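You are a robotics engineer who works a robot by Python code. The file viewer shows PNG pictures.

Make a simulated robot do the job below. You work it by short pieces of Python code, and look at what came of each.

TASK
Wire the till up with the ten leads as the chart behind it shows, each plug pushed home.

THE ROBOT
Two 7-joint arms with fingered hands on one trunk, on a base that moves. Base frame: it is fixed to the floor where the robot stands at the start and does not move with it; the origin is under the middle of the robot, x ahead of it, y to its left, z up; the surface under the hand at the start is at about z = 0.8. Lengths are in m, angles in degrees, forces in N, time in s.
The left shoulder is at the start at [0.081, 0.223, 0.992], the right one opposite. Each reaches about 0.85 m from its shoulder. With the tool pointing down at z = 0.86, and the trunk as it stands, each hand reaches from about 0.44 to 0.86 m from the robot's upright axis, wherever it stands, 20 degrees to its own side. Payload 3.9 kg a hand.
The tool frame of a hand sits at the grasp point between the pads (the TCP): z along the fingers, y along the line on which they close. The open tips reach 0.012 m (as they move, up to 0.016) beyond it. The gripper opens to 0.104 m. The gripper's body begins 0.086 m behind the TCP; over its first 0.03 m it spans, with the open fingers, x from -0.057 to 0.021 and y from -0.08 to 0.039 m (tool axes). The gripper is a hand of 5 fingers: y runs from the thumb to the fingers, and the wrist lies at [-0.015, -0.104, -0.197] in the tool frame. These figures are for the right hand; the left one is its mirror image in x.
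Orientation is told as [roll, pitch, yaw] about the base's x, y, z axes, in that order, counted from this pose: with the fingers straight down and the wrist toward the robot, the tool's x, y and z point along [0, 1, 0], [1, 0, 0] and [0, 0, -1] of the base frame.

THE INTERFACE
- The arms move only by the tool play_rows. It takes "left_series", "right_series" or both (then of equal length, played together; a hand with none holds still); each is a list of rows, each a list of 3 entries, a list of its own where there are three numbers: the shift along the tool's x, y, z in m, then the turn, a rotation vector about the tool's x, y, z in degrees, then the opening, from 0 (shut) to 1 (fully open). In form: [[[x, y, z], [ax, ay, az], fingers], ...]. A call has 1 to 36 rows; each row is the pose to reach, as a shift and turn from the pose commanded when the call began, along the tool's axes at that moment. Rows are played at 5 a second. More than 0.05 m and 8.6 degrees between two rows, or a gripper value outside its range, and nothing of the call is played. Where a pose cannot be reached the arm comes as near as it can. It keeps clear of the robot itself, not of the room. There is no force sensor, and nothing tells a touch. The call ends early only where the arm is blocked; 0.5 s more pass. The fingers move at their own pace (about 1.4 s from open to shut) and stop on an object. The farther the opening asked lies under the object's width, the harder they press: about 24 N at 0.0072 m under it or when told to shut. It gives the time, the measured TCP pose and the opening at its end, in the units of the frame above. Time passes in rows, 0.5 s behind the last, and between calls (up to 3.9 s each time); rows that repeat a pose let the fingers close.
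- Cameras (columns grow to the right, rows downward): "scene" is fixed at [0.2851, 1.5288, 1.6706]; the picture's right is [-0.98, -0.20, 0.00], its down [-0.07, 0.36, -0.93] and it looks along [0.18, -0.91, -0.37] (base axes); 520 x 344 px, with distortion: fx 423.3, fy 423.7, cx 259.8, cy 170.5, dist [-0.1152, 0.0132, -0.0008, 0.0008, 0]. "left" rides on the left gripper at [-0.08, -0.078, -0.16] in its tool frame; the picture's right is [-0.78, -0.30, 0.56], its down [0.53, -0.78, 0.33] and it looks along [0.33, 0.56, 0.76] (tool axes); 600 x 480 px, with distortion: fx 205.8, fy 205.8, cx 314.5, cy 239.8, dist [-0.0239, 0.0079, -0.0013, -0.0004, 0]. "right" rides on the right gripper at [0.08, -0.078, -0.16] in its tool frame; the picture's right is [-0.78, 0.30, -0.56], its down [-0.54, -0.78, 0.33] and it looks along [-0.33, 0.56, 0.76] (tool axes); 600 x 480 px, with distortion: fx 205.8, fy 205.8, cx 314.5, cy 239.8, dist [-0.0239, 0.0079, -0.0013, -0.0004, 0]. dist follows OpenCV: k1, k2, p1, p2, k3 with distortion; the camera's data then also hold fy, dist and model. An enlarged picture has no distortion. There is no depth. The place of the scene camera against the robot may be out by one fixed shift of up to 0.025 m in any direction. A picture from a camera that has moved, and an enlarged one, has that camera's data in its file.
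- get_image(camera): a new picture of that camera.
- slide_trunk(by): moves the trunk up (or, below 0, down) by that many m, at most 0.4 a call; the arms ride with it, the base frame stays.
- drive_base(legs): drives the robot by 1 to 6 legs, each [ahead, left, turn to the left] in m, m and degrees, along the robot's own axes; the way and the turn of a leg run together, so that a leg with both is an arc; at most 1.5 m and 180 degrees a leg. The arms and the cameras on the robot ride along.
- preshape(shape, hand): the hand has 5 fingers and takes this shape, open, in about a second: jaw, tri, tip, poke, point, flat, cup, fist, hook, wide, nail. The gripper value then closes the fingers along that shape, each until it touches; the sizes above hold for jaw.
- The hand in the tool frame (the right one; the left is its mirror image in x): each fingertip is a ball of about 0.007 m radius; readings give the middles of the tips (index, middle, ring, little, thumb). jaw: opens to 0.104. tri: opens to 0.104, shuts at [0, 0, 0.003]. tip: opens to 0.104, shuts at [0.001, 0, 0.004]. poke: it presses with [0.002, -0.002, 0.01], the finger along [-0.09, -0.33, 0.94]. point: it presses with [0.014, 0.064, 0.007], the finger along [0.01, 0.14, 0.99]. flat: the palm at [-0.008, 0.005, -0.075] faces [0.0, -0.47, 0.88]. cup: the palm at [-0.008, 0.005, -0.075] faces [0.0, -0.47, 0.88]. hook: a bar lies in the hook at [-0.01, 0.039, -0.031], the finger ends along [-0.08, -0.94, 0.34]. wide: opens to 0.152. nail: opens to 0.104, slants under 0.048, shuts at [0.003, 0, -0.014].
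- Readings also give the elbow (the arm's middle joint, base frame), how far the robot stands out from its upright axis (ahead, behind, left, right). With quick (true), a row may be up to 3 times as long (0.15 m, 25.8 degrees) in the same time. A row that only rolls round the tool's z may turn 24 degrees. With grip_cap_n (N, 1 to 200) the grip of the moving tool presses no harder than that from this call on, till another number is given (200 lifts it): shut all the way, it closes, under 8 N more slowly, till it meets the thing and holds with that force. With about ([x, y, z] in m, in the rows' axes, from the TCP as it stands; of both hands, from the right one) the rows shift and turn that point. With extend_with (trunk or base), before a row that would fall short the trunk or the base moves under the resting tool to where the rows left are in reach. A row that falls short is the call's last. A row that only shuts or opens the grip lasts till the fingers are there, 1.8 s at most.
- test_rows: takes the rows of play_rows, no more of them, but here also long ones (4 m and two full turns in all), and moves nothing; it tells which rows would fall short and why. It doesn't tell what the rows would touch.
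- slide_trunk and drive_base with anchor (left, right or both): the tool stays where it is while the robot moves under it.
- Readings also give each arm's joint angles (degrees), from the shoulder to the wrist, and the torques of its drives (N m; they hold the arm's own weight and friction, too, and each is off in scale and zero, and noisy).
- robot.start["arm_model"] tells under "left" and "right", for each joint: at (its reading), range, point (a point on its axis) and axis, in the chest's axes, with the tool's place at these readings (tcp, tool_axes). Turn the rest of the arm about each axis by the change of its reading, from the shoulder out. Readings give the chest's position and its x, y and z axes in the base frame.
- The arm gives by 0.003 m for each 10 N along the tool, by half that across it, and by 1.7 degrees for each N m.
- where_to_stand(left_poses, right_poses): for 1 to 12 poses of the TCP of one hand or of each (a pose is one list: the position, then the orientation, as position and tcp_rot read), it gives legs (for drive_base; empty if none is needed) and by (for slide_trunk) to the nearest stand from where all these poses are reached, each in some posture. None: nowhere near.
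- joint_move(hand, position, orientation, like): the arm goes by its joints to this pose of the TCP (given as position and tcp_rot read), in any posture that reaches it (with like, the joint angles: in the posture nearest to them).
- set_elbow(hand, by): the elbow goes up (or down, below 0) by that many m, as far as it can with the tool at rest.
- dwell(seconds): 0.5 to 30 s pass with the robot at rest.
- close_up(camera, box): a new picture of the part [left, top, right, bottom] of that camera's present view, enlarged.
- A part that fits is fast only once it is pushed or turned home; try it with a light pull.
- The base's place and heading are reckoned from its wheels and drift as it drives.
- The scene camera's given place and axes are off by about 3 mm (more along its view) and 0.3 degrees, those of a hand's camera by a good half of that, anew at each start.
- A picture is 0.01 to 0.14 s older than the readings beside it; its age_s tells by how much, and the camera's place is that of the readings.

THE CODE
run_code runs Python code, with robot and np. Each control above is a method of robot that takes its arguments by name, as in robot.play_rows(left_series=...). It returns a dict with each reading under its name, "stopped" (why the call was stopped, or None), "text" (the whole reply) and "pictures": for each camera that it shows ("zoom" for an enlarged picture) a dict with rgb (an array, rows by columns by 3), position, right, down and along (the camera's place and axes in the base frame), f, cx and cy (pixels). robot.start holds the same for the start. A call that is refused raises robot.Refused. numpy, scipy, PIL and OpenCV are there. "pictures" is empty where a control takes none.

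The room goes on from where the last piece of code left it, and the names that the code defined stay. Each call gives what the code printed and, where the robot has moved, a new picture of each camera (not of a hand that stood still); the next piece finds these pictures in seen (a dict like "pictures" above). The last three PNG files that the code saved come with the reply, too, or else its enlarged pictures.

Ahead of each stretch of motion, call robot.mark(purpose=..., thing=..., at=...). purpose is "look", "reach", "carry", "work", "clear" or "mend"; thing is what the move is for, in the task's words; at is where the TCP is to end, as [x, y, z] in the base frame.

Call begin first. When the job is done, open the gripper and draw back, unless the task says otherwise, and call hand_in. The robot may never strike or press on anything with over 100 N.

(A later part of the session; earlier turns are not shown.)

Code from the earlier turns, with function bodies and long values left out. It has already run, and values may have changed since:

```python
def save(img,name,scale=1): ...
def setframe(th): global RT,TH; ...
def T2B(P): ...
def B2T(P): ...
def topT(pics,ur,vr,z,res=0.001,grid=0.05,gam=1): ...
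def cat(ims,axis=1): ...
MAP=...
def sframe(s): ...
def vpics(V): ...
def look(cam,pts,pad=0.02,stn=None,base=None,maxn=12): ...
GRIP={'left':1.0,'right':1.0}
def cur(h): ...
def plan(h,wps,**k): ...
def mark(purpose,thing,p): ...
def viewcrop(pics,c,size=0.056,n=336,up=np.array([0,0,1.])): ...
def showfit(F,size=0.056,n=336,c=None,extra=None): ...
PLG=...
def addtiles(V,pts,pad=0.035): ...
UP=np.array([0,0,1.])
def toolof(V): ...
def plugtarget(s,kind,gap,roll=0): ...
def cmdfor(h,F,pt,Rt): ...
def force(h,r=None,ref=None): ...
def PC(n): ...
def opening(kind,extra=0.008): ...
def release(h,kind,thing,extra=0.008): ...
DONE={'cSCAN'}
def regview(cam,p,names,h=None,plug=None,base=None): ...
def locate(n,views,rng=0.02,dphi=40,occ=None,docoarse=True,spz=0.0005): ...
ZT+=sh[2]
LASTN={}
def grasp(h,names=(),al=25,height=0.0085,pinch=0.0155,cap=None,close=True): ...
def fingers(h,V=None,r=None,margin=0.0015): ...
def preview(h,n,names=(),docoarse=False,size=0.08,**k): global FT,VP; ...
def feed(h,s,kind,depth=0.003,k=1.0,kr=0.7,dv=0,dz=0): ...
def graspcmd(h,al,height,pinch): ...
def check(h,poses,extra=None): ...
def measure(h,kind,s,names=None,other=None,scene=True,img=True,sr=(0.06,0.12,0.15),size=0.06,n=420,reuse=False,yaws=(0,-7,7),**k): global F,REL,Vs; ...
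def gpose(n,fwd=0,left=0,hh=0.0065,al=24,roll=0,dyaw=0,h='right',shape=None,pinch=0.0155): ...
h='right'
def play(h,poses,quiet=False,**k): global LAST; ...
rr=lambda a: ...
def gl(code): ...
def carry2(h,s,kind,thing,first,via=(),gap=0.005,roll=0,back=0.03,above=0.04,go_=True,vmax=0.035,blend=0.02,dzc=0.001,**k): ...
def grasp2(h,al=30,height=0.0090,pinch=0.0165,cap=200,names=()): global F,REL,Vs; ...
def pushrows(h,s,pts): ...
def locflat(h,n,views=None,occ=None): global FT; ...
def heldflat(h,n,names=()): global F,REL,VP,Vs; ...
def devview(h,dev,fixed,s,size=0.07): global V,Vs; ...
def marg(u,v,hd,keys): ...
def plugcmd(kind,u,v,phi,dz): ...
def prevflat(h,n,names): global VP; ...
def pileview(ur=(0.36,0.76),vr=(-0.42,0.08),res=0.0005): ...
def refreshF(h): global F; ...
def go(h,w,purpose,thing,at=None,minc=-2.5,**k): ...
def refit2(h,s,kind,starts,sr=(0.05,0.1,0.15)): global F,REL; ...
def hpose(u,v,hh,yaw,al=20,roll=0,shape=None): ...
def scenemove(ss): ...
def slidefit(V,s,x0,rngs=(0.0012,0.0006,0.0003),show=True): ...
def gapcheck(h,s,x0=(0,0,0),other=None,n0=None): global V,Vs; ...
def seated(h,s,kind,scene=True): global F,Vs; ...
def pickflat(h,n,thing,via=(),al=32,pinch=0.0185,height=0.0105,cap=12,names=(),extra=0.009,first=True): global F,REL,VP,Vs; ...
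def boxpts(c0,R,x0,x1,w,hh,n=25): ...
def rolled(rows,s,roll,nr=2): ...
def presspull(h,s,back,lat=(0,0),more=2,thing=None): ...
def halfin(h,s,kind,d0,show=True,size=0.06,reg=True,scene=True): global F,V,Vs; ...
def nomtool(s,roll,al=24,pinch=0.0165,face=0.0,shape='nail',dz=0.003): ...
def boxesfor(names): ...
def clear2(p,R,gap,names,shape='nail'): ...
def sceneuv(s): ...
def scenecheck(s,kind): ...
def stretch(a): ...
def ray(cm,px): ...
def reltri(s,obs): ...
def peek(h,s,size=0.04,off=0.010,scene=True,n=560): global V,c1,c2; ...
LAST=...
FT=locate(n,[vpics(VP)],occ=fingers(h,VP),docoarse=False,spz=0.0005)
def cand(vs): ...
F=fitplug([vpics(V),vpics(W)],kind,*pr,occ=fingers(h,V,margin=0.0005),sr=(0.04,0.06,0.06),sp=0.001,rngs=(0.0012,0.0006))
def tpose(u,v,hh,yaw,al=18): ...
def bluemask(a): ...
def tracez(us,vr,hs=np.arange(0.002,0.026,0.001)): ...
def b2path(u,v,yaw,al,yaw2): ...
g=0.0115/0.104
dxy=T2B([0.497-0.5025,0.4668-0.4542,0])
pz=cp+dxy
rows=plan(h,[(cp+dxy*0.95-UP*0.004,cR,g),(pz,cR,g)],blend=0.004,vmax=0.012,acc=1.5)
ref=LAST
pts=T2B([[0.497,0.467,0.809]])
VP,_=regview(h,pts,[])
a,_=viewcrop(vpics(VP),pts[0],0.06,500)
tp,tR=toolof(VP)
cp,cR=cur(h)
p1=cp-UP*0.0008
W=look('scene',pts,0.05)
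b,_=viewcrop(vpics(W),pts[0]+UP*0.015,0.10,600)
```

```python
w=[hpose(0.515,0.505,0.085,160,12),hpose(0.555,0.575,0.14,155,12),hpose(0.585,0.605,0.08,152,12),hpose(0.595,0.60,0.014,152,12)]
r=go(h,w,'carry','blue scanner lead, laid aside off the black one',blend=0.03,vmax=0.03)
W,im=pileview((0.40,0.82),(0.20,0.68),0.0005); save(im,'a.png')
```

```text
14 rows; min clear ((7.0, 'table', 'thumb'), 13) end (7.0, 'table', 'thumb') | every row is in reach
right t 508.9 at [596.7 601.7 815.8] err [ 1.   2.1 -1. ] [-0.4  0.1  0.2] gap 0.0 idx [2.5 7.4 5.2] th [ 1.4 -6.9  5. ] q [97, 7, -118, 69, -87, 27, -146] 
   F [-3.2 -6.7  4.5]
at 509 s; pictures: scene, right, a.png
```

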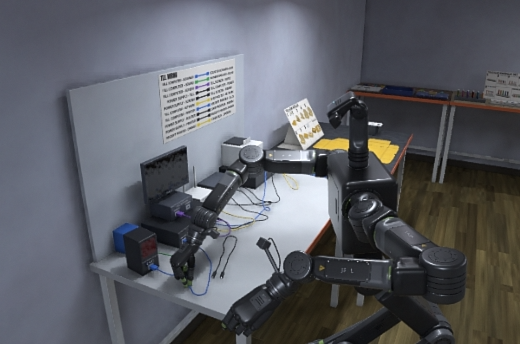

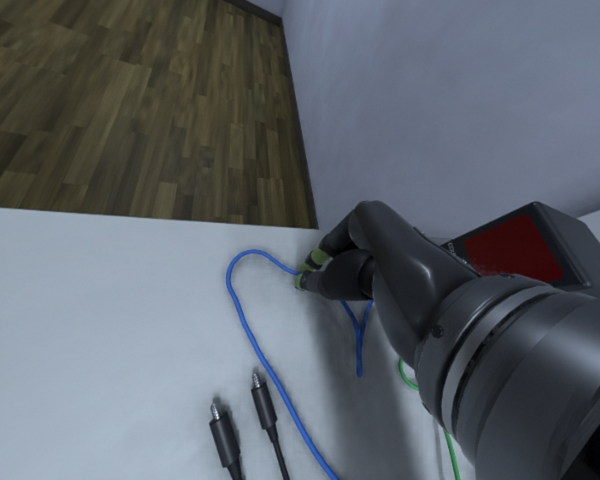

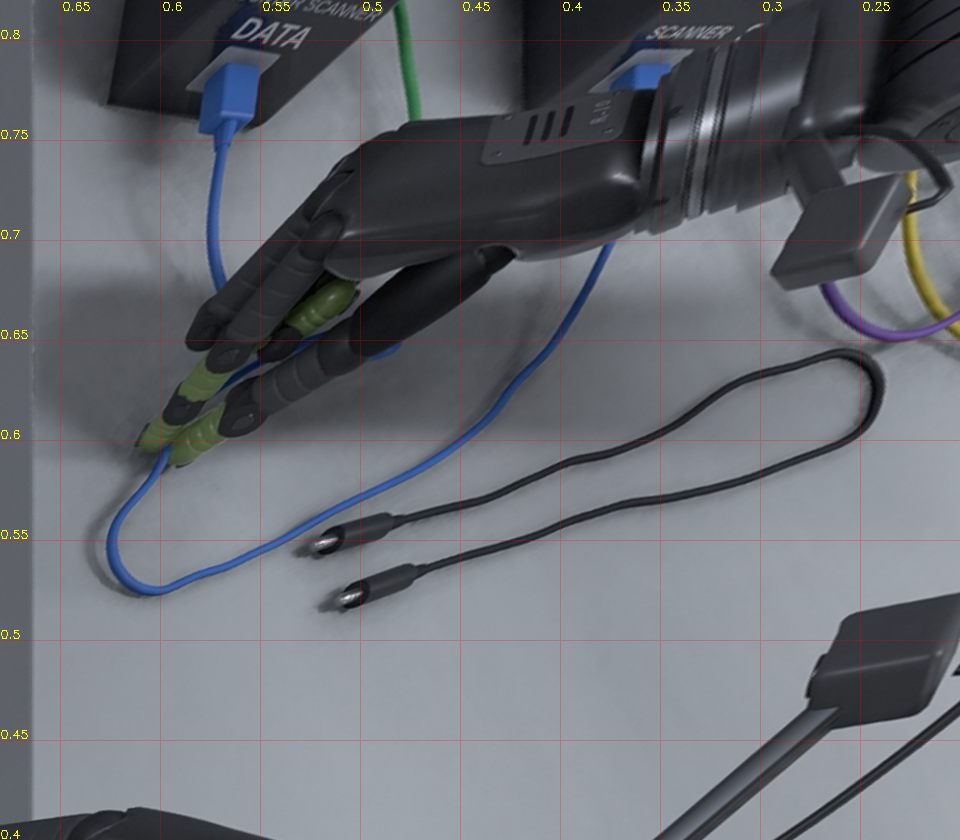

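```python
w=[hpose(0.615,0.612,0.075,145,12),hpose(0.655,0.618,0.07,135,12),hpose(0.665,0.615,0.014,130,12)]
r=go(h,w,'carry','blue scanner lead, laid aside off the black one',blend=0.02,vmax=0.025)
W,im=pileview((0.40,0.82),(0.20,0.68),0.0005); save(im,'a.png')
```

```text
10 rows; min clear ((7.0, 'table', 'thumb'), 9) end (7.0, 'table', 'thumb') | every row is in reach
right t 511.8 at [665.6 615.6 814.7] err [ 0.   1.2 -2.1] [-0.3  0.2  0.1] gap 0.0 idx [1.1 7.4 4.8] th [-0.1 -7.2  5. ] q [96, 2, -121, 57, -97, 32, -120] 
   F [-4.7 -7.8  5.8]
at 512 s; pictures: scene, right, a.png
```

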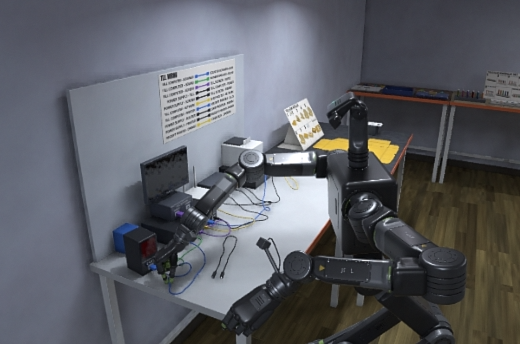

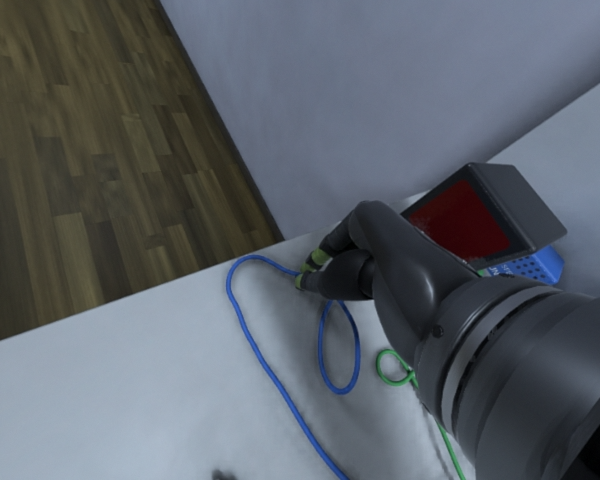

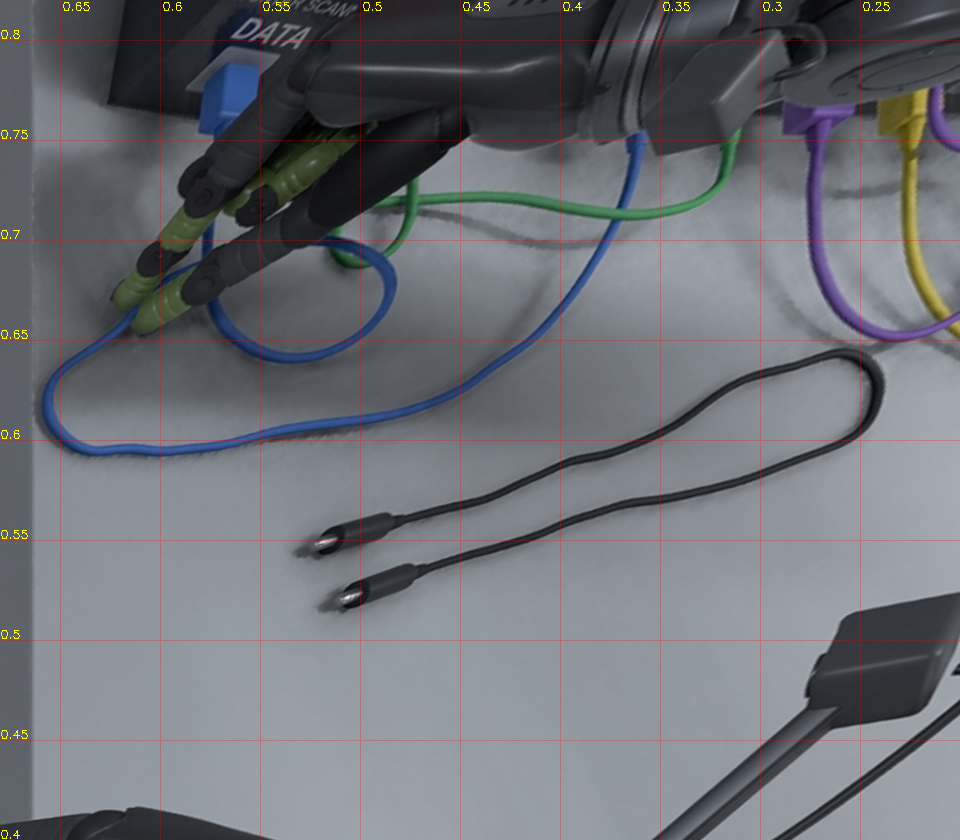

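```python
PLG['K2a']=('bar',0.553,0.502,104); PLG['K2b']=('bar',0.527,0.489,106)
for n in('K2a','K2b'):
    Wn=look('scene',PC(n),0.04); G=locate(n,[vpics(Wn)],rng=0.008,dphi=15)
n='K2b'; cp,cR=cur(h); g=0.024/0.104
mark('clear','blue scanner lead',cp+UP*0.04); play(h,[(cp,cR,0.016/0.104)],quiet=True)
w=[(cp+UP*0.03,cR,GRIP[h]),hpose(0.60,0.55,0.07,120,15)+(g,),gpose(n,0,0.005,0.05,al=18,pinch=0.016)+(g,),gpose(n,0,0.005,0.030,al=18,pinch=0.016)+(g,)]
r=go(h,w,'reach','black plug for the screen, to part it from its twin',at=gpose(n,0,0.005,0.0105,al=18)[0],blend=0.02,vmax=0.035)
```

```text
K2a score 0.79 centre [552.1 504.9 804.4] ypr [ 1.068e+02 -1.500e+00 -1.000e-01] [(123, 0.12)]
K2b score 0.81 centre [525.9 492.8 804.4] ypr [110.9  -1.5  -0. ] [(121, 0.14)]
11 rows; min clear ((23.0, 'table', 'thumb'), 10) end (23.0, 'table', 'thumb') | every row is in reach
right t 515.5 at [524.8 488.  832.5] err [ 2.   1.1 -0.2] [-0.3  0.2  0. ] gap 23.7 idx [ 0.5 18.1  3.8] th [  0.7 -20.5   2.6] q [100, 20, -117, 114, -141, 63, -53] 
   F [-2.4 -5.5  4.8]
at 515 s; pictures: scene, right, 2063_zoom.png, 2065_zoom.png
```

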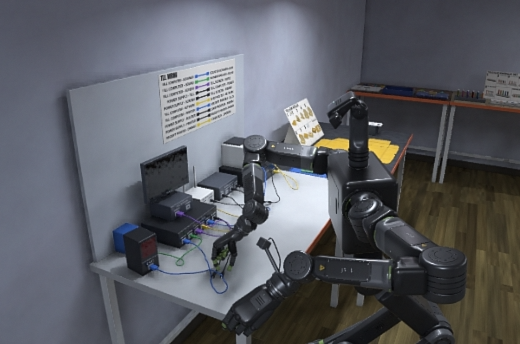

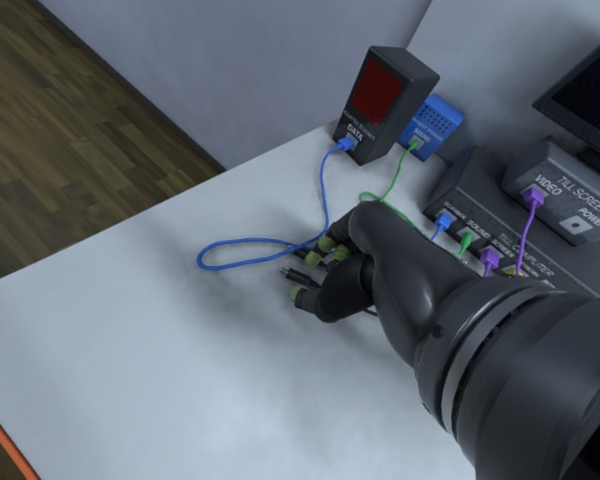

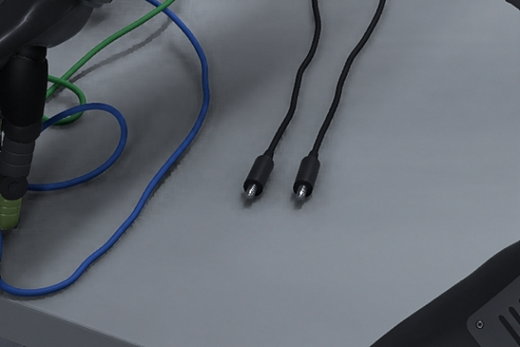

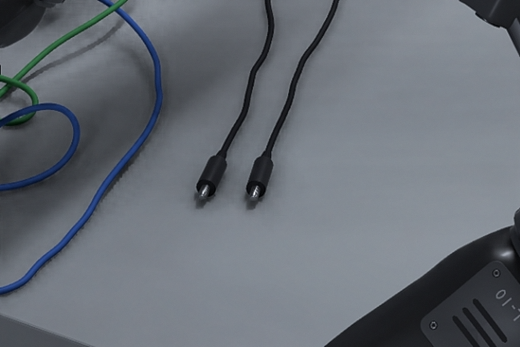

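```python
if r is True:
    a=preview(h,'K2b',[]); Fb=FT; addtiles(VP,np.array([PC('K2a')]),0.03); Fa=locate('K2a',[vpics(VP)],occ=fingers(h,VP),docoarse=False,spz=0.0008); FT=Fb
    tp,tR=toolof(VP); ft=np.array(LAST[h+'_fingertips']); print([(Fb['R'].T@(tp+tR@f_-Fb['p'])*1000).round(1).tolist() for f_ in ft[[0,4]]], 'K2a face',(Fb['R'].T@(Fa['p']-Fb['p'])*1000).round(1))
    save(cat([a,showfit(Fa,0.08,360)]),'a.png')
```

```text
[] [0. 0. 0.]
K2b score 1.00 centre [526.  494.9 804.1] ypr [109.    1.8  -0. ] [(186, 0.04)]
K2a score 1.00 centre [551.4 506.6 805.6] ypr [106.   -0.3  -0. ] [(112, 0.06)]
[[-17.3, -12.9, 24.1], [-18.8, 25.6, 25.5]] K2a face [  2.8 -28.5   2. ]
at 515 s; pictures: a.png
```

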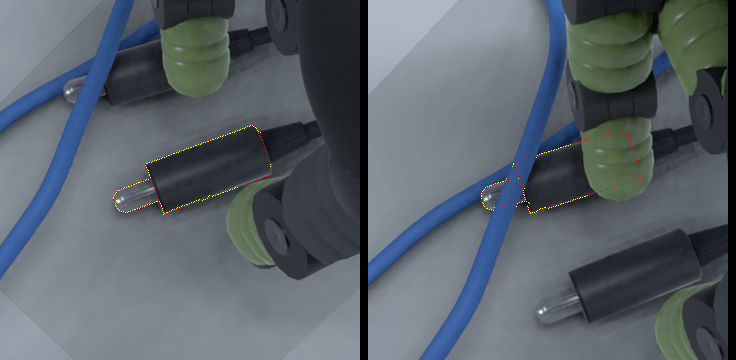

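```python
pts=T2B([[0.55,0.52,0.808],[0.50,0.57,0.803],[0.60,0.50,0.81],[0.58,0.45,0.805],[0.64,0.55,0.81]]); addtiles(VP,pts,0.04)
W=look('scene',T2B([[0.55,0.54,0.80],[0.66,0.5,0.81]]),0.09)
a=topT(vpics(VP),(0.44,0.78),(0.36,0.66),ZT+0.006,res=0.0005,grid=0.02,gam=0.8); b=topT(vpics(W),(0.44,0.78),(0.36,0.66),ZT+0.006,res=0.0005,grid=0.02,gam=0.8); save(cat([a,b]),'a.png')
tracez(np.arange(0.49,0.66,0.01),(0.48,0.64),hs=np.arange(0.002,0.04,0.001))
```

```text
490 [(np.float64(582.5), 3, np.float64(67.5)), (np.float64(540.5), 26, np.float64(63.1))]
500 [(np.float64(533.0), 28, np.float64(66.3)), (np.float64(577.5), 3, np.float64(64.8))]
510 [(np.float64(525.2), 32, np.float64(67.7)), (np.float64(570.5), 3, np.float64(65.9))]
520 [(np.float64(521.5), 32, np.float64(68.3)), (np.float64(564.0), 3, np.float64(64.4))]
530 [(np.float64(524.5), 37, np.float64(71.1)), (np.float64(554.7), 3, np.float64(68.1))]
540 [(np.float64(516.0), 31, np.float64(71.3)), (np.float64(544.2), 4, np.float64(68.7))]
550 [(np.float64(506.7), 24, np.float64(68.5)), (np.float64(528.0), 6, np.float64(65.9))]
560 [(np.float64(512.0), 4, np.float64(72.2)), (np.float64(487.7), 7, np.float64(0.5))]
570 [(np.float64(508.7), 24, np.float64(66.1)), (np.float64(480.0), 2, np.float64(0.0))]
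580 [(np.float64(509.2), 18, np.float64(64.3)), (np.float64(486.7), 5, np.float64(64.1))]
590 [(np.float64(510.2), 12, np.float64(67.7)), (np.float64(480.0), 2, np.float64(0.0))]
600 [(np.float64(512.0), 7, np.float64(69.0)), (np.float64(480.0), 2, np.float64(0.0))]
610 [(np.float64(516.5), 4, np.float64(65.8)), (np.float64(480.0), 2, np.float64(0.0))]
620 [(np.float64(524.2), 3, np.float64(68.1)), (np.float64(536.7), 10, np.float64(0.0))]
630 [(np.float64(535.7), 6, np.float64(63.8)), (np.float64(548.2), 13, np.float64(0.0))]
640 [(np.float64(548.0), 10, np.float64(62.6)), (np.float64(560.5), 18, np.float64(0.0))]
650 [(np.float64(559.7), 13, np.float64(66.2)), (np.float64(572.2), 20, np.float64(0.0))]
660 [(np.float64(570.5), 15, np.float64(64.8)), (np.float64(480.0), 2, np.float64(0.0))]
at 515 s; pictures: a.png
```

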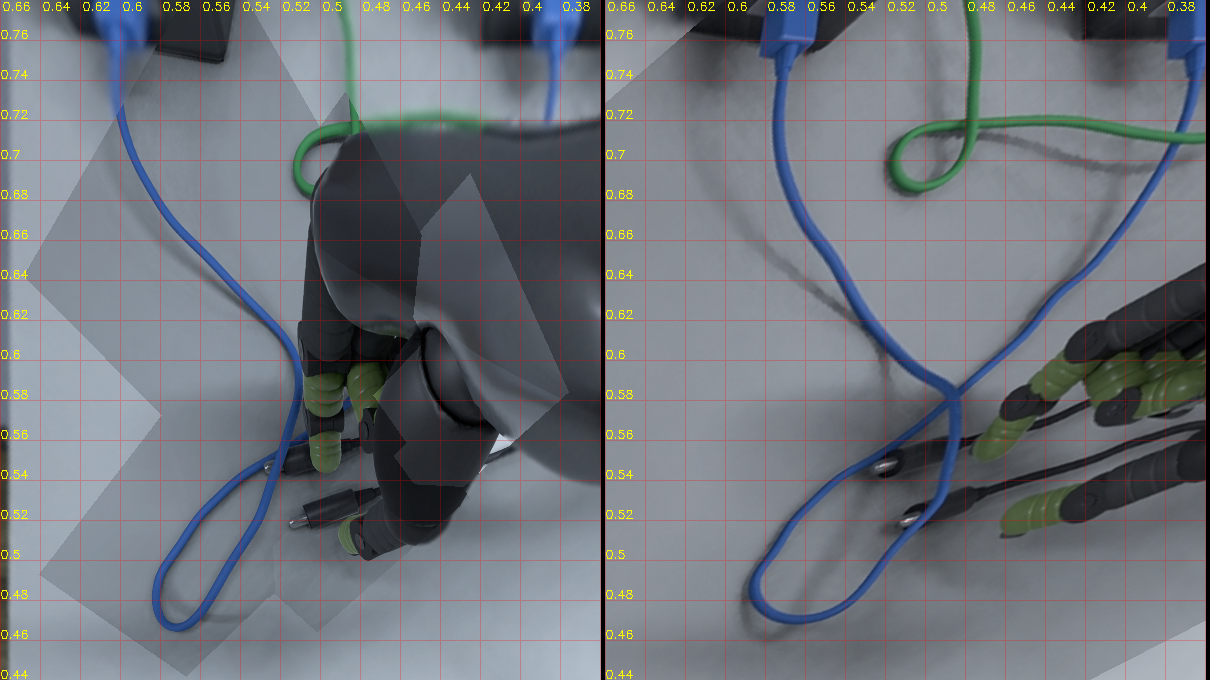

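```python
cp,cR=cur(h); l_=Fb['R'][:,1].copy(); l_[2]=0; d_=Fb['R'][:,0].copy(); d_[2]=0
p1=cp-l_*0.0016-UP*0.0192
w=[(cp-l_*0.0016-UP*0.006,cR),(p1,cR),(p1+l_*0.006,cR),(p1+l_*0.034-d_*0.002,cR)]
rows=plan(h,w,blend=0.003,vmax=0.011,acc=2); t=check(h,rows)
if 'every row' in t['text']:
    mark('work','push the black plug away from its twin',rows[-1][0]); play(h,rows,quiet=True); cp,cR=cur(h)
    mark('reach','black lead for supply SCREEN',cp)
    play(h,plan(h,[(cp-l_*0.003+UP*0.012,cR),(cp-l_*0.004-d_*0.018+UP*0.05,cR)],blend=0.006,vmax=0.025,acc=2))
    LAST=robot.preshape(shape='nail',hand=h); GRIP[h]=1.0
```

```text
7 rows; min clear ((3.8, 'table', 'thumb'), 2) end (3.8, 'table', 'thumb') | every row is in reach
right t 519.0 at [505.  458.8 862.5] err [ 2.5  0.  -1. ] [-0.3  0.1  0.1] gap 23.7 idx [ 0.5 18.1  3.8] th [  0.7 -20.5   2.6] q [104, 24, -116, 123, -139, 67, -52] 
   F [-2.7 -6.8  5. ]
at 520 s; pictures: scene, right
```

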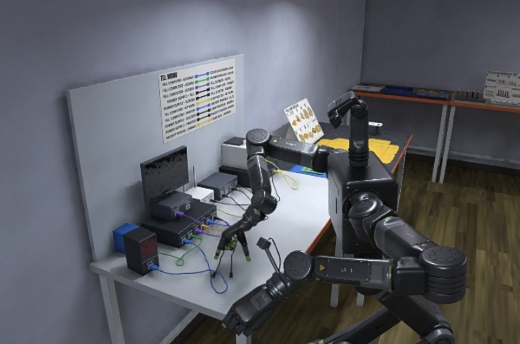

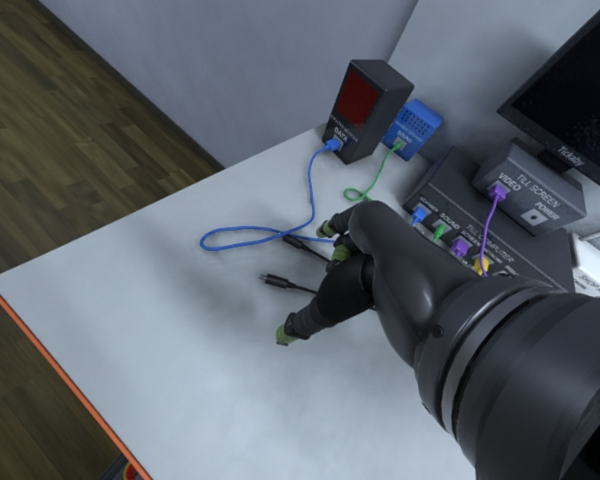

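```python
LASTN.pop(h,None); pts=T2B([[0.50,0.485,0.805],[0.55,0.505,0.805]]); VP,_=regview(h,pts,[]); addtiles(VP,pts,0.045)
W=look('scene',T2B([[0.52,0.50,0.80]]),0.08)
a=topT(vpics(VP),(0.44,0.62),(0.40,0.60),ZT+0.006,res=0.00033,grid=0.02,gam=0.8); b=topT(vpics(W),(0.44,0.62),(0.40,0.60),ZT+0.006,res=0.00033,grid=0.02,gam=0.8); save(cat([a,b]),'a.png')
PLG['K2b']=('bar',0.498,0.484,116); FT=locate('K2b',[vpics(VP)],occ=fingers(h,VP),rng=0.018,dphi=30,spz=0.0008); save(showfit(FT,0.08,360),'b.png')
```

```text
K2b score 0.82 centre [498.7 484.  803. ] ypr [ 1.187e+02 -4.000e-01  1.000e-01] [(226, 0.1)]
at 520 s; pictures: a.png, b.png
```

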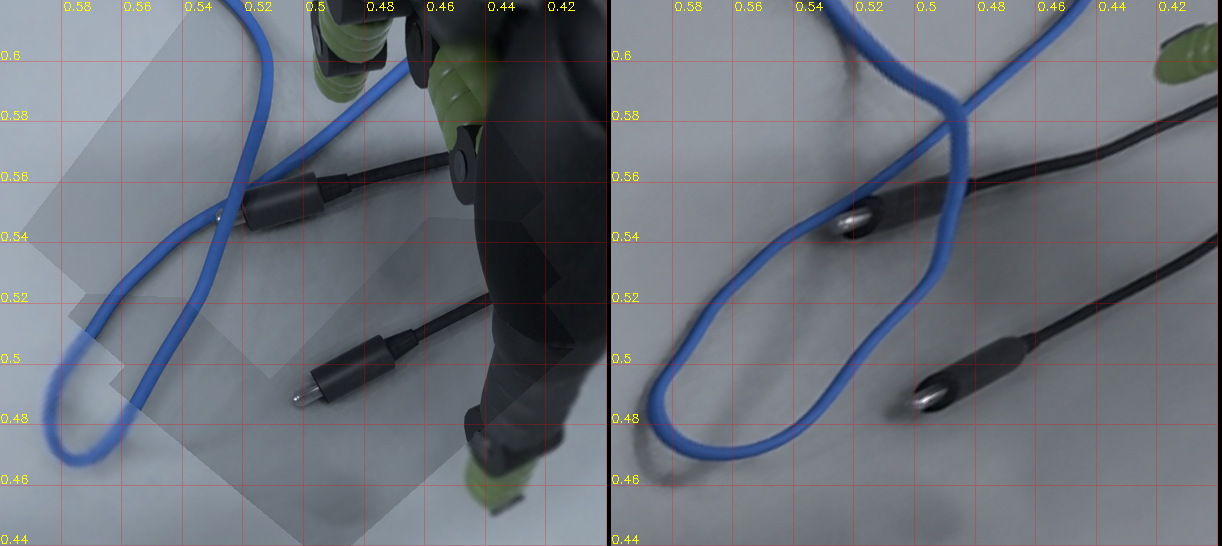

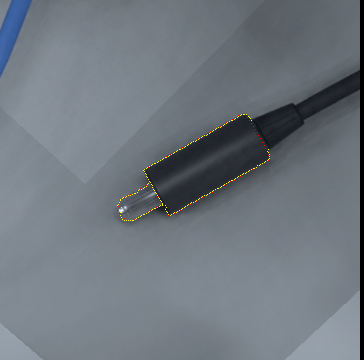

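```python
n='K2b'; g=opening('bar',0.010)
rows=plan(h,[gpose(n,-0.004,0,0.048)+(g,),gpose(n,0,0,0.028)+(g,)],vmax=0.014,blend=0.008); rows=[(p_,R_,g) for p_,R_,_ in rows]; t=check(h,rows)
if 'every row' in t['text']: mark('reach','black lead for supply SCREEN',gpose(n)[0]); play(h,rows+[rows[-1]])
```

```text
9 rows; min clear ((20.2, 'table', 'index'), 8) end (20.2, 'table', 'index') | every row is in reach
right t 522.4 at [497.7 484.2 812.1] err [-0.4 -0.9 -0.7] [-0.   0.1  0. ] gap 21.8 idx [  3.3  17.4 -14.2] th [  2.7 -17.9 -14.7] q [96, 25, -119, 117, -152, 55, -52] 
   F [-2.  -8.3  6.2]
at 522 s; pictures: scene, right
```

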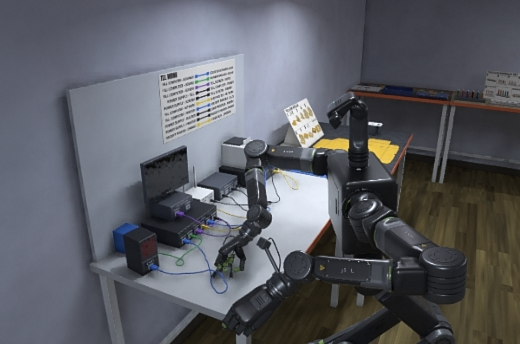

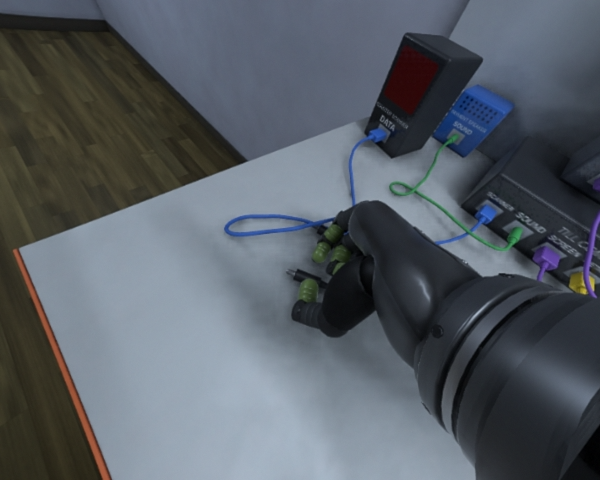

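```python
save(preview(h,n,[]),'a.png'); print(LAST['right_fingertips'],LAST['right_finger_gap'])
tg,R_=graspcmd(h,24,0.0064,0.0175); print((B2T(tg)*1000).round(1))
```

```text
[] [0. 0. 0.]
K2b score 1.00 centre [496.4 482.1 804.5] ypr [ 1.179e+02 -1.000e-01  0.000e+00] [(170, 0.02)]
[[0.0033, 0.0174, -0.0142], [-0.0087, -0.0041, -0.0475], [-0.0254, -0.007, -0.0561], [-0.0366, -0.0082, -0.062], [0.0027, -0.0179, -0.0147]] 0.0218
[498.  483.1 792.5]
at 522 s; pictures: a.png
```

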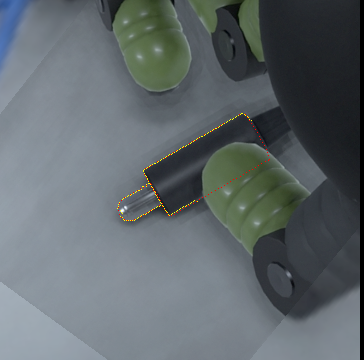

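```python
save(grasp(h,[],al=24,height=0.0062,pinch=0.0175,cap=8),'a.png'); print(LAST['right_fingertips'],LAST['right_finger_gap'])
s='pSCREEN'; kind='bar'
for roll in(3,5,7,9,11):
    pt,Rp=plugtarget(s,'bar',-0.0095-0.002,roll); p_,R_=cmdfor(h,F,pt,Rp); print(roll,clear2(p_,R_,0.012,['pTILL','pROUTER'])[:3])
for via in([(0.575,0.33,0.885,0.3),(0.66,0.12,0.895,0.7),(0.74,-0.05,0.875,0.95)],[(0.60,0.34,0.885,0.3),(0.68,0.12,0.895,0.75),(0.75,-0.05,0.875,1)]):
    poses=carry2(h,s,'bar','x',first=[(0,0,0.012),(-0.012,0,0.04)],via=via,gap=0.005,roll=7,above=0.028,back=0.028,vmax=0.033,blend=0.02,go_=False)
```

```text
move [ -0.1  -2.1 -20.6]
right t 524.1 at [499.  485.3 792.9] err [1.  2.3 0.6] [-0.1 -0.3 -0.1] gap 11.0 idx [  3.6  10.9 -12.6] th [  3.  -13.6 -14.5] q [93, 24, -119, 116, -156, 56, -51] 
   F [-1.4 -5.3 -1.5]
  dF [ 0.6  3.  -7.8]
bar [492.4 495.5 803.7] ypr [118.3  -0.2  -0. ] sd [0.19 0.07 0.39] [0.6 0.7 0.4] [(147, 0.04)] [25.6 11.9 11.9  9.5  5.4  5.4]
  in hand [17.2 -0.4 -4.4] tool z 792.7
[[0.0036, 0.0109, -0.0126], [-0.0093, -0.0036, -0.0472], [-0.0251, -0.0071, -0.0556], [-0.0366, -0.0082, -0.062], [0.003, -0.0136, -0.0145]] 0.011
3 [(-3.7, 'pTILL', 'thumb'), (2.8, 'pROUTER', 'index'), (8.0, 'psu', 'thumb')]
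5 [(-2.3, 'pTILL', 'thumb'), (1.8, 'pROUTER', 'index'), (8.0, 'psu', 'thumb')]
7 [(-0.9, 'pTILL', 'thumb'), (0.7, 'pROUTER', 'index'), (8.0, 'psu', 'thumb')]
9 [(-0.2, 'pROUTER', 'index'), (0.5, 'pTILL', 'thumb'), (8.0, 'psu', 'thumb')]
11 [(-1.1, 'pROUTER', 'index'), (1.9, 'pTILL', 'thumb'), (8.0, 'psu', 'thumb')]
28 rows; min clear ((2.1, 'boot_pTILL', 'thumb'), 27) end (2.1, 'boot_pTILL', 'thumb') | every row is in reach
28 rows; min clear ((2.1, 'boot_pTILL', 'thumb'), 27) end (2.1, 'boot_pTILL', 'thumb') | every row is in reach
at 524 s; pictures: scene, right, a.png
```

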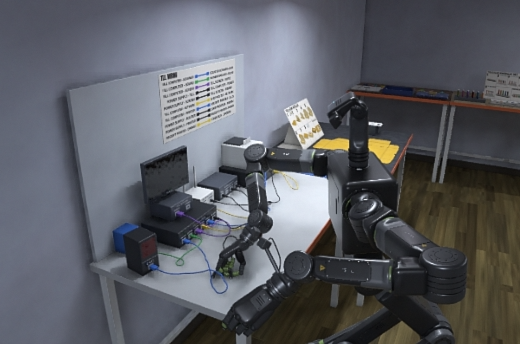

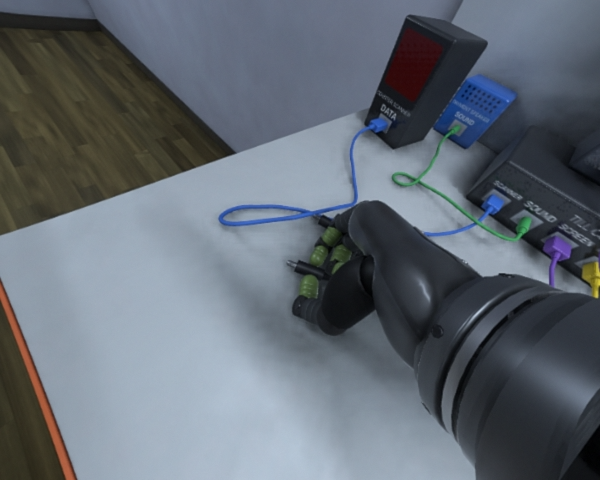

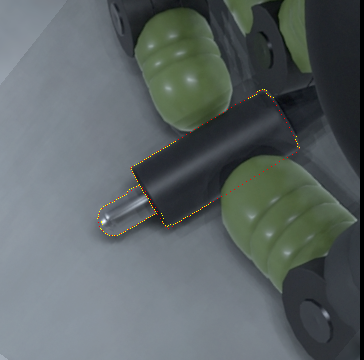

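```python
for via in([(0.585,0.39,0.955,0.25),(0.68,0.19,0.99,0.7),(0.745,-0.03,0.93,1)],[(0.62,0.40,0.94,0.25),(0.71,0.19,0.98,0.75),(0.755,-0.03,0.92,1)],[(0.60,0.34,0.905,0.3),(0.70,0.12,0.94,0.8),(0.755,-0.05,0.89,1)]):
    r=carry2(h,s,'bar','black lead to supply SCREEN',first=[(0,0,0.012),(-0.012,0,0.04)],via=via,gap=0.005,roll=9,above=0.028,back=0.026,vmax=0.033,blend=0.02,grip_cap_n=11)
    if r is True: break
```

```text
30 rows; min clear ((2.2, 'boot_pROUTER', 'index'), 29) end (2.2, 'boot_pROUTER', 'index') | every row is in reach
right t 531.2 at [819.6 -87.  814.3] err [-0.9  1.3  1.7] [ 0.1  0.  -0.2] gap 5.3 idx [  4.7   9.  -13.1] th [  2.7 -12.9 -14.9] q [98, 74, -118, 82, -123, 71, -31] 
   F [-5.4  1.9  5. ]
at 531 s; pictures: scene, right
```

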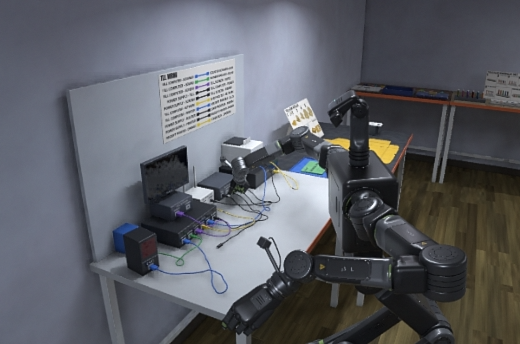

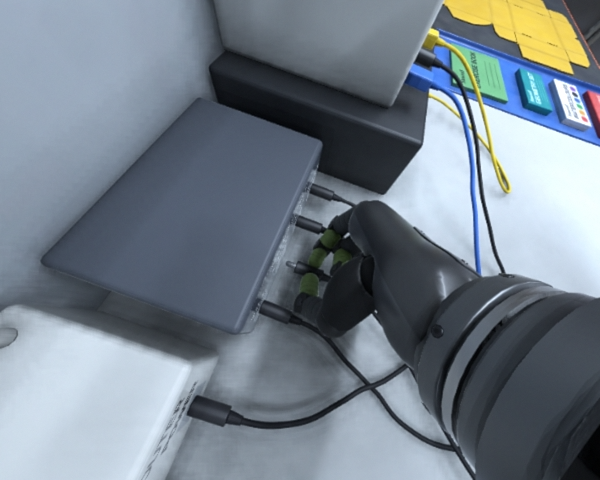

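```python
if r is True:
    e=measure(h,kind,s,names=['pSCREEN'],n=520); RFREE=LAST
    W,im=pileview((0.44,0.86),(-0.2,0.62),0.0007); save(im,'b.png')
```

```text
own [] [-1.4, 1.1, 1.2] [0.0, 0.01, -0.09] (64, 0.023)
  vs pSCREEN tip [-5.67  2.19  1.79] face -15.2 ypr [-0.3 -3.5  9.2] sd [0.05 0.16 0.55] [0.6 0.7 0.4] [(143, 0.06)]
  scene [-0.4, -0.0, -0.4] (37, 0.025)
  vs pSCREEN tip [-5.7   2.34  2.33] face -15.2 ypr [-1.1 -1.1  9.1] sd [0.04 0.08 0.26] [0.6 0.6 0.3] [(140, 0.07), (32, 0.15)]
  in hand [17.6 -1.3 -3.9] actual-cmd [-1.5  0.5  1.5]
at 531 s; pictures: a.png, b.png
```

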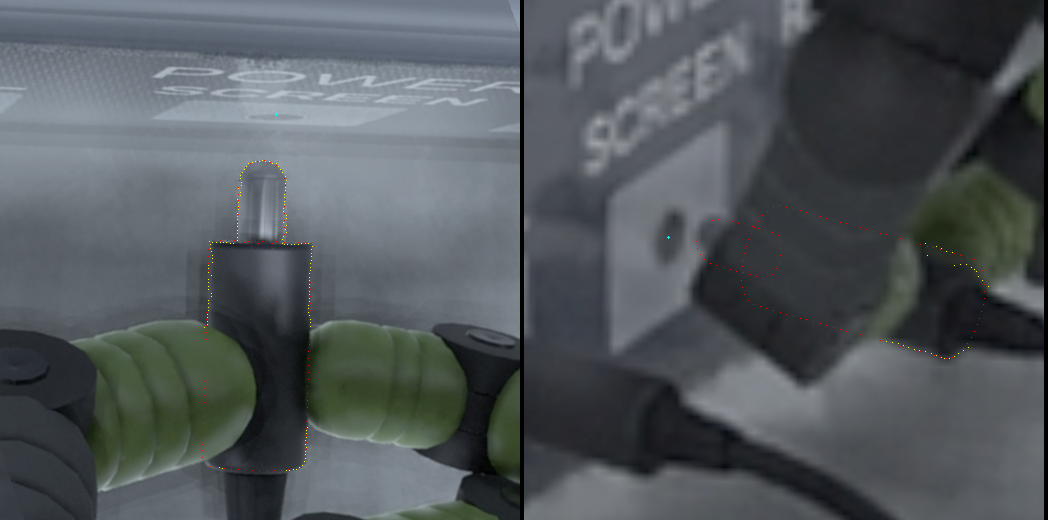

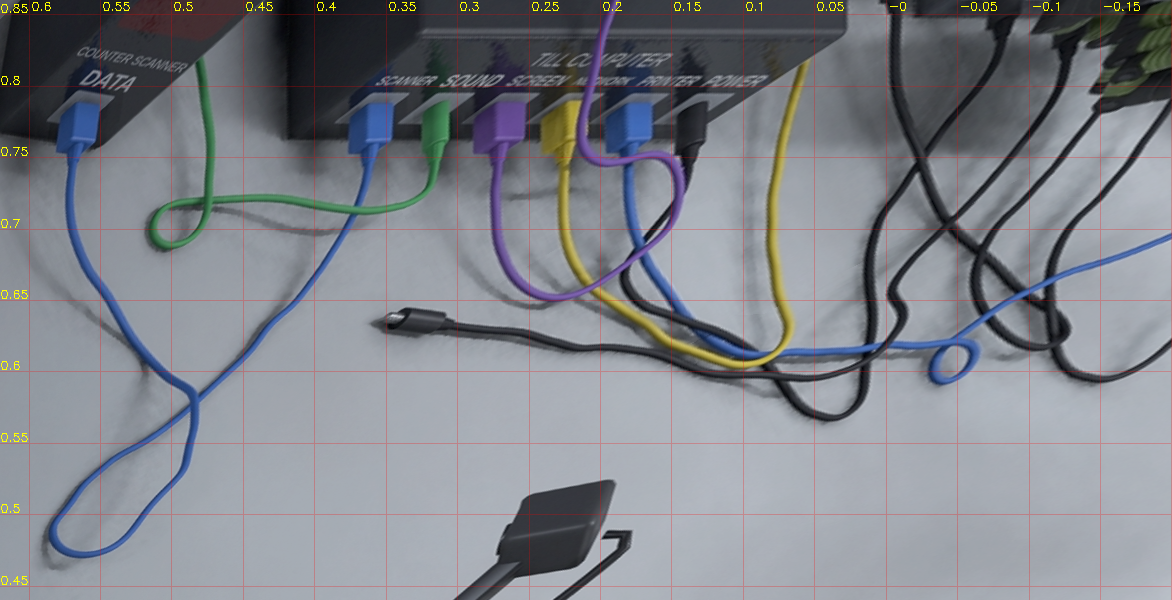

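```python
rows=feed(h,s,kind,depth=0.0065)
mark('work','push the black plug home in supply SCREEN',rows[-1][0]+sframe(s)[1][:,0]*0.008)
play(h,rows); f_=force(h,LAST,RFREE)[0]; print(f_)
```

```text
right t 532.9 at [830.3 -90.8 813. ] err [-2.3  0.1  2.5] [-0.3  0.1 -0.3] gap 5.3 idx [  3.4   7.8 -12.8] th [  2.4 -12.1 -15.2] q [97, 72, -118, 79, -122, 70, -33] 
   F [1.2 0.9 1.5]
[ 6.5 -1.  -3.3]
at 533 s; pictures: scene, right
```

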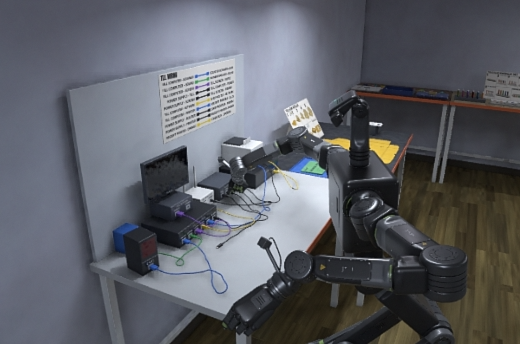

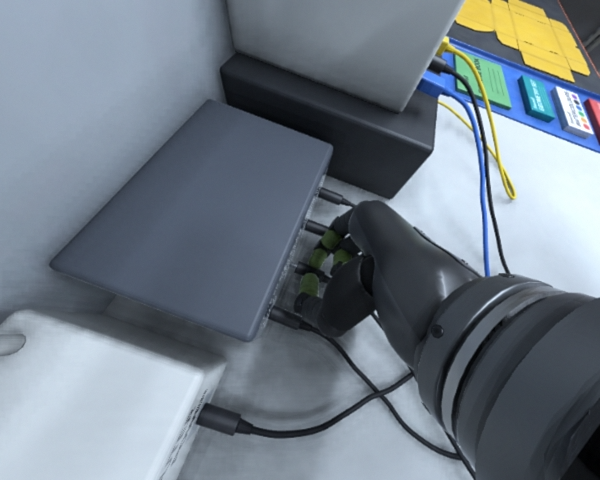

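```python
peek(h,s,size=0.06,off=0.015)
```

```text
at 533 s; pictures: a.png
```

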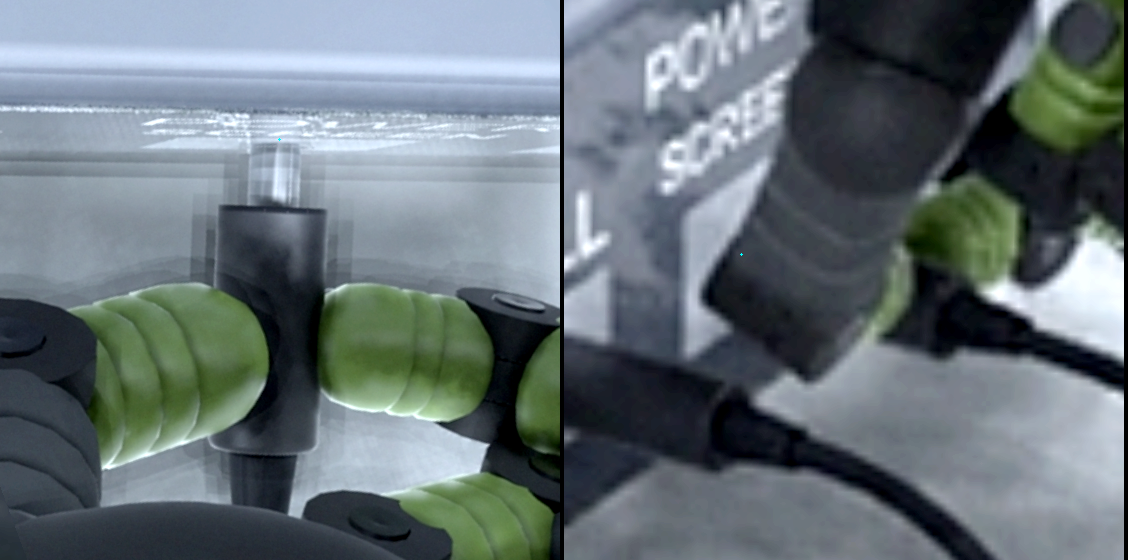

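```python
play(h,pushrows(h,s,[[0.7,0.1,0],[2.7,0.4,0],[5,0.9,0],[7.3,1.4,0],[9.5,1.9,0],[11.5,2.4,0],[13.5,2.8,0],[15,3.1,0]]),grip_cap_n=200); print(force(h,LAST,RFREE)[0])
```

```text
right t 535.0 at [839.7 -90.6 813.6] err [-7.8 -2.6  3.1] [-0.6  0.1 -0.7] gap 4.6 idx [  2.8   8.5 -13.2] th [ -0.1 -11.2 -15.5] q [99, 70, -121, 75, -119, 69, -34] 
   F [13.8  3.5 -0.4]
[19.   1.5 -4.9]
at 535 s; pictures: scene, right
```

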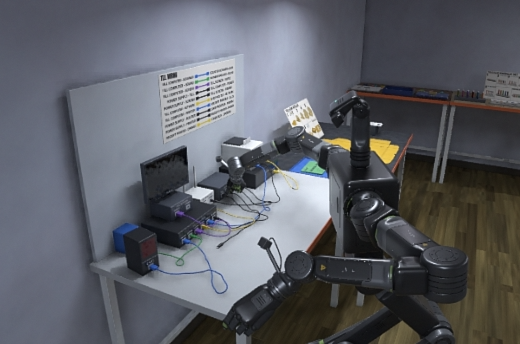

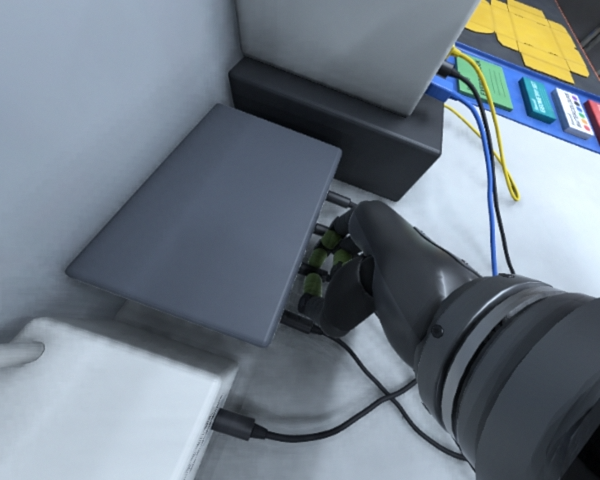

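```python
peek(h,s,size=0.05,off=0.013)
```

```text
at 535 s; pictures: a.png
```

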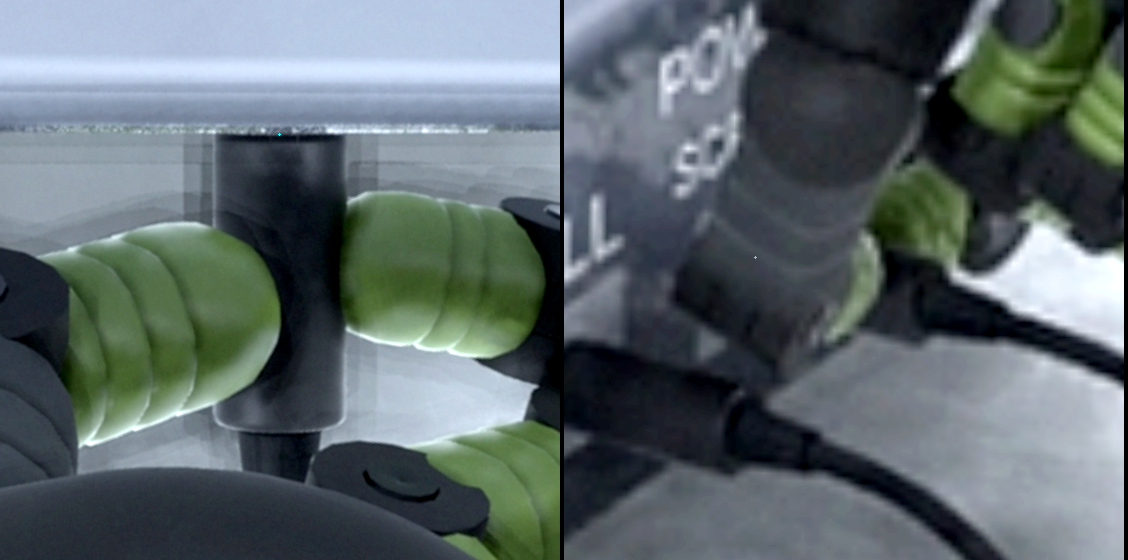

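```python
presspull(h,s,13.0,(-3.2,1.3),0,'supply SCREEN')
```

```text
right t 535.9 at [838.1 -90.1 813.1] err [3.6 1.  1.3] [-0.3 -0.1 -0.1] gap 3.0 idx [  4.4   9.1 -12.4] th [  1.8 -10.5 -15.1] q [100, 72, -121, 78, -121, 69, -34] 
   F [-9.4  2.9  3.3]
[-4.1  1.  -1.4]
at 536 s; pictures: scene
```

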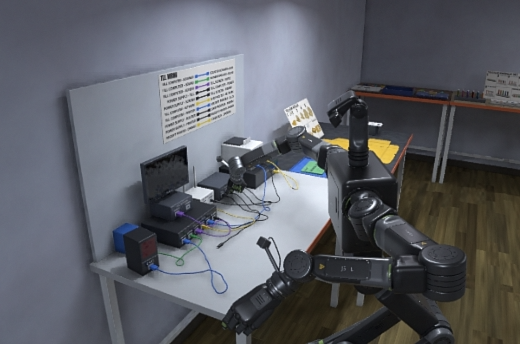

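```python
peek(h,s,size=0.045,off=0.013)
PLG['K2a']=('bar',0.636,0.327,85); n='K2a'; Wn=look('scene',PC(n),0.04); G=locate(n,[vpics(Wn)],rng=0.012,dphi=20)
o=sceneuv('sPOW'); W=look('scene',T2B([[0.76,0.27,0.87],[0.66,0.28,0.82]]),0.07); a,_=viewcrop(vpics(W),T2B([0.73,0.28,0.85]),0.26,700); save(a,'b.png'); print(MAP['sVID'],MAP['sPOW'])
```

```text
K2a score 0.63 centre [634.2 328.9 804.5] ypr [85.6 -1.2 -0. ] [(125, 0.2)]
sPOW seen at [835.9 248.2 892.6] map [835.6 250.3 892.6] -3.24
[0.8396424270795756, 0.3200894529098675, 0.8926673508700887, np.float64(-3.24), 'hdmi'] [0.8355751410595091, 0.2502804679536972, 0.8926233441998523, np.float64(-3.24), 'bar']
at 536 s; pictures: a.png, b.png
```

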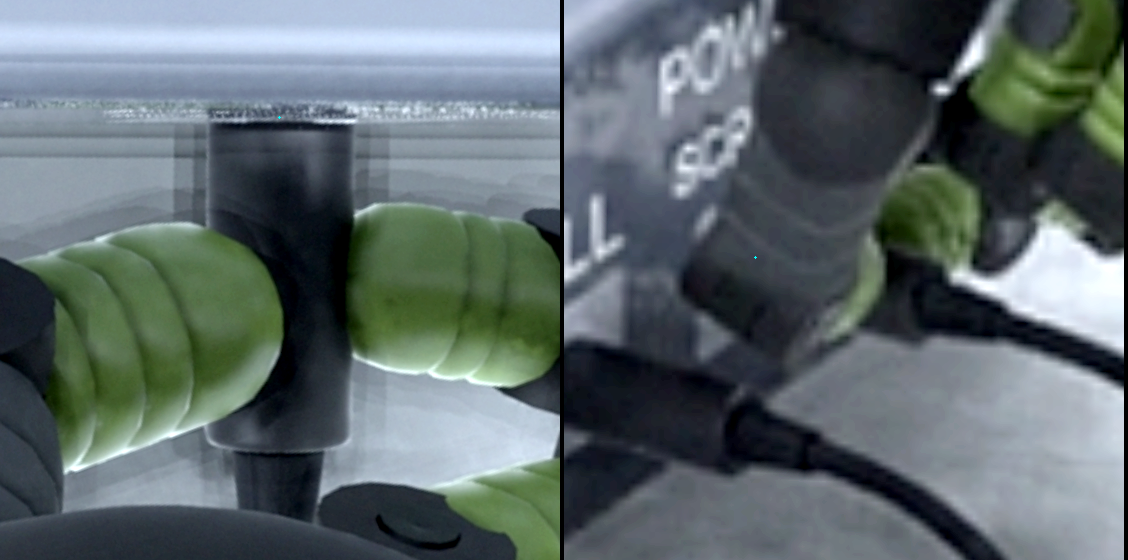

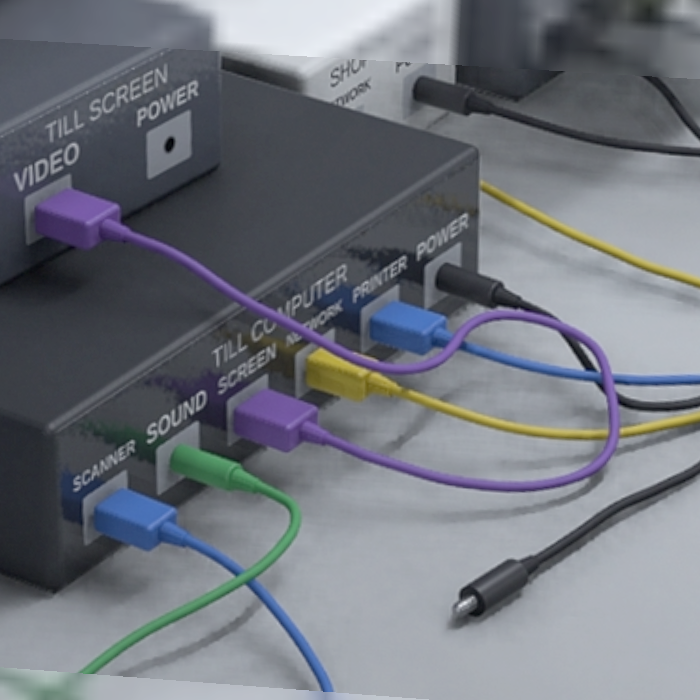

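```python
release(h,'bar','plug in supply SCREEN',0.004); DONE.add('pSCREEN')
cp,cR=cur(h); phi=PLG[n][3]; g=opening('bar',0.010)
w=[(cp-cR[:,2]*0.012+UP*0.020-RT[:,0]*0.002,cR,GRIP[h]),hpose(0.76,-0.04,0.10,12,24,3)+(g,),hpose(0.685,0.16,0.125,50,24,0)+(g,),gpose(n,-0.012,0,0.085,dyaw=-8)+(g,),gpose(n,0,0,0.05)+(g,),gpose(n,0,0,0.028)+(g,)]
r=go(h,w,'reach','black lead for screen POWER',at=gpose(n)[0],blend=0.03)
```

```text
right t 537.5 at [836.  -88.3 813. ] err [1.5 2.8 1.2] [-0.4 -0.2 -0. ] gap 18.4 idx [  3.4  16.  -15.7] th [  2.3 -17.4 -14.3] q [100, 72, -121, 78, -121, 69, -33] 
   F [-4.1 -1.5  0.5]
18 rows; min clear ((20.2, 'table', 'index'), 17) end (20.2, 'table', 'index') | every row is in reach
right t 541.9 at [634.2 330.9 811.6] err [-0.1  0.6 -1.2] [-0.4  0.  -0.1] gap 22.2 idx [  2.2  19.9 -13.4] th [  2.3 -18.  -15.2] q [97, 48, -121, 121, -153, 64, -42] 
   F [-6.2 -6.   6.5]
at 542 s; pictures: scene, right
```

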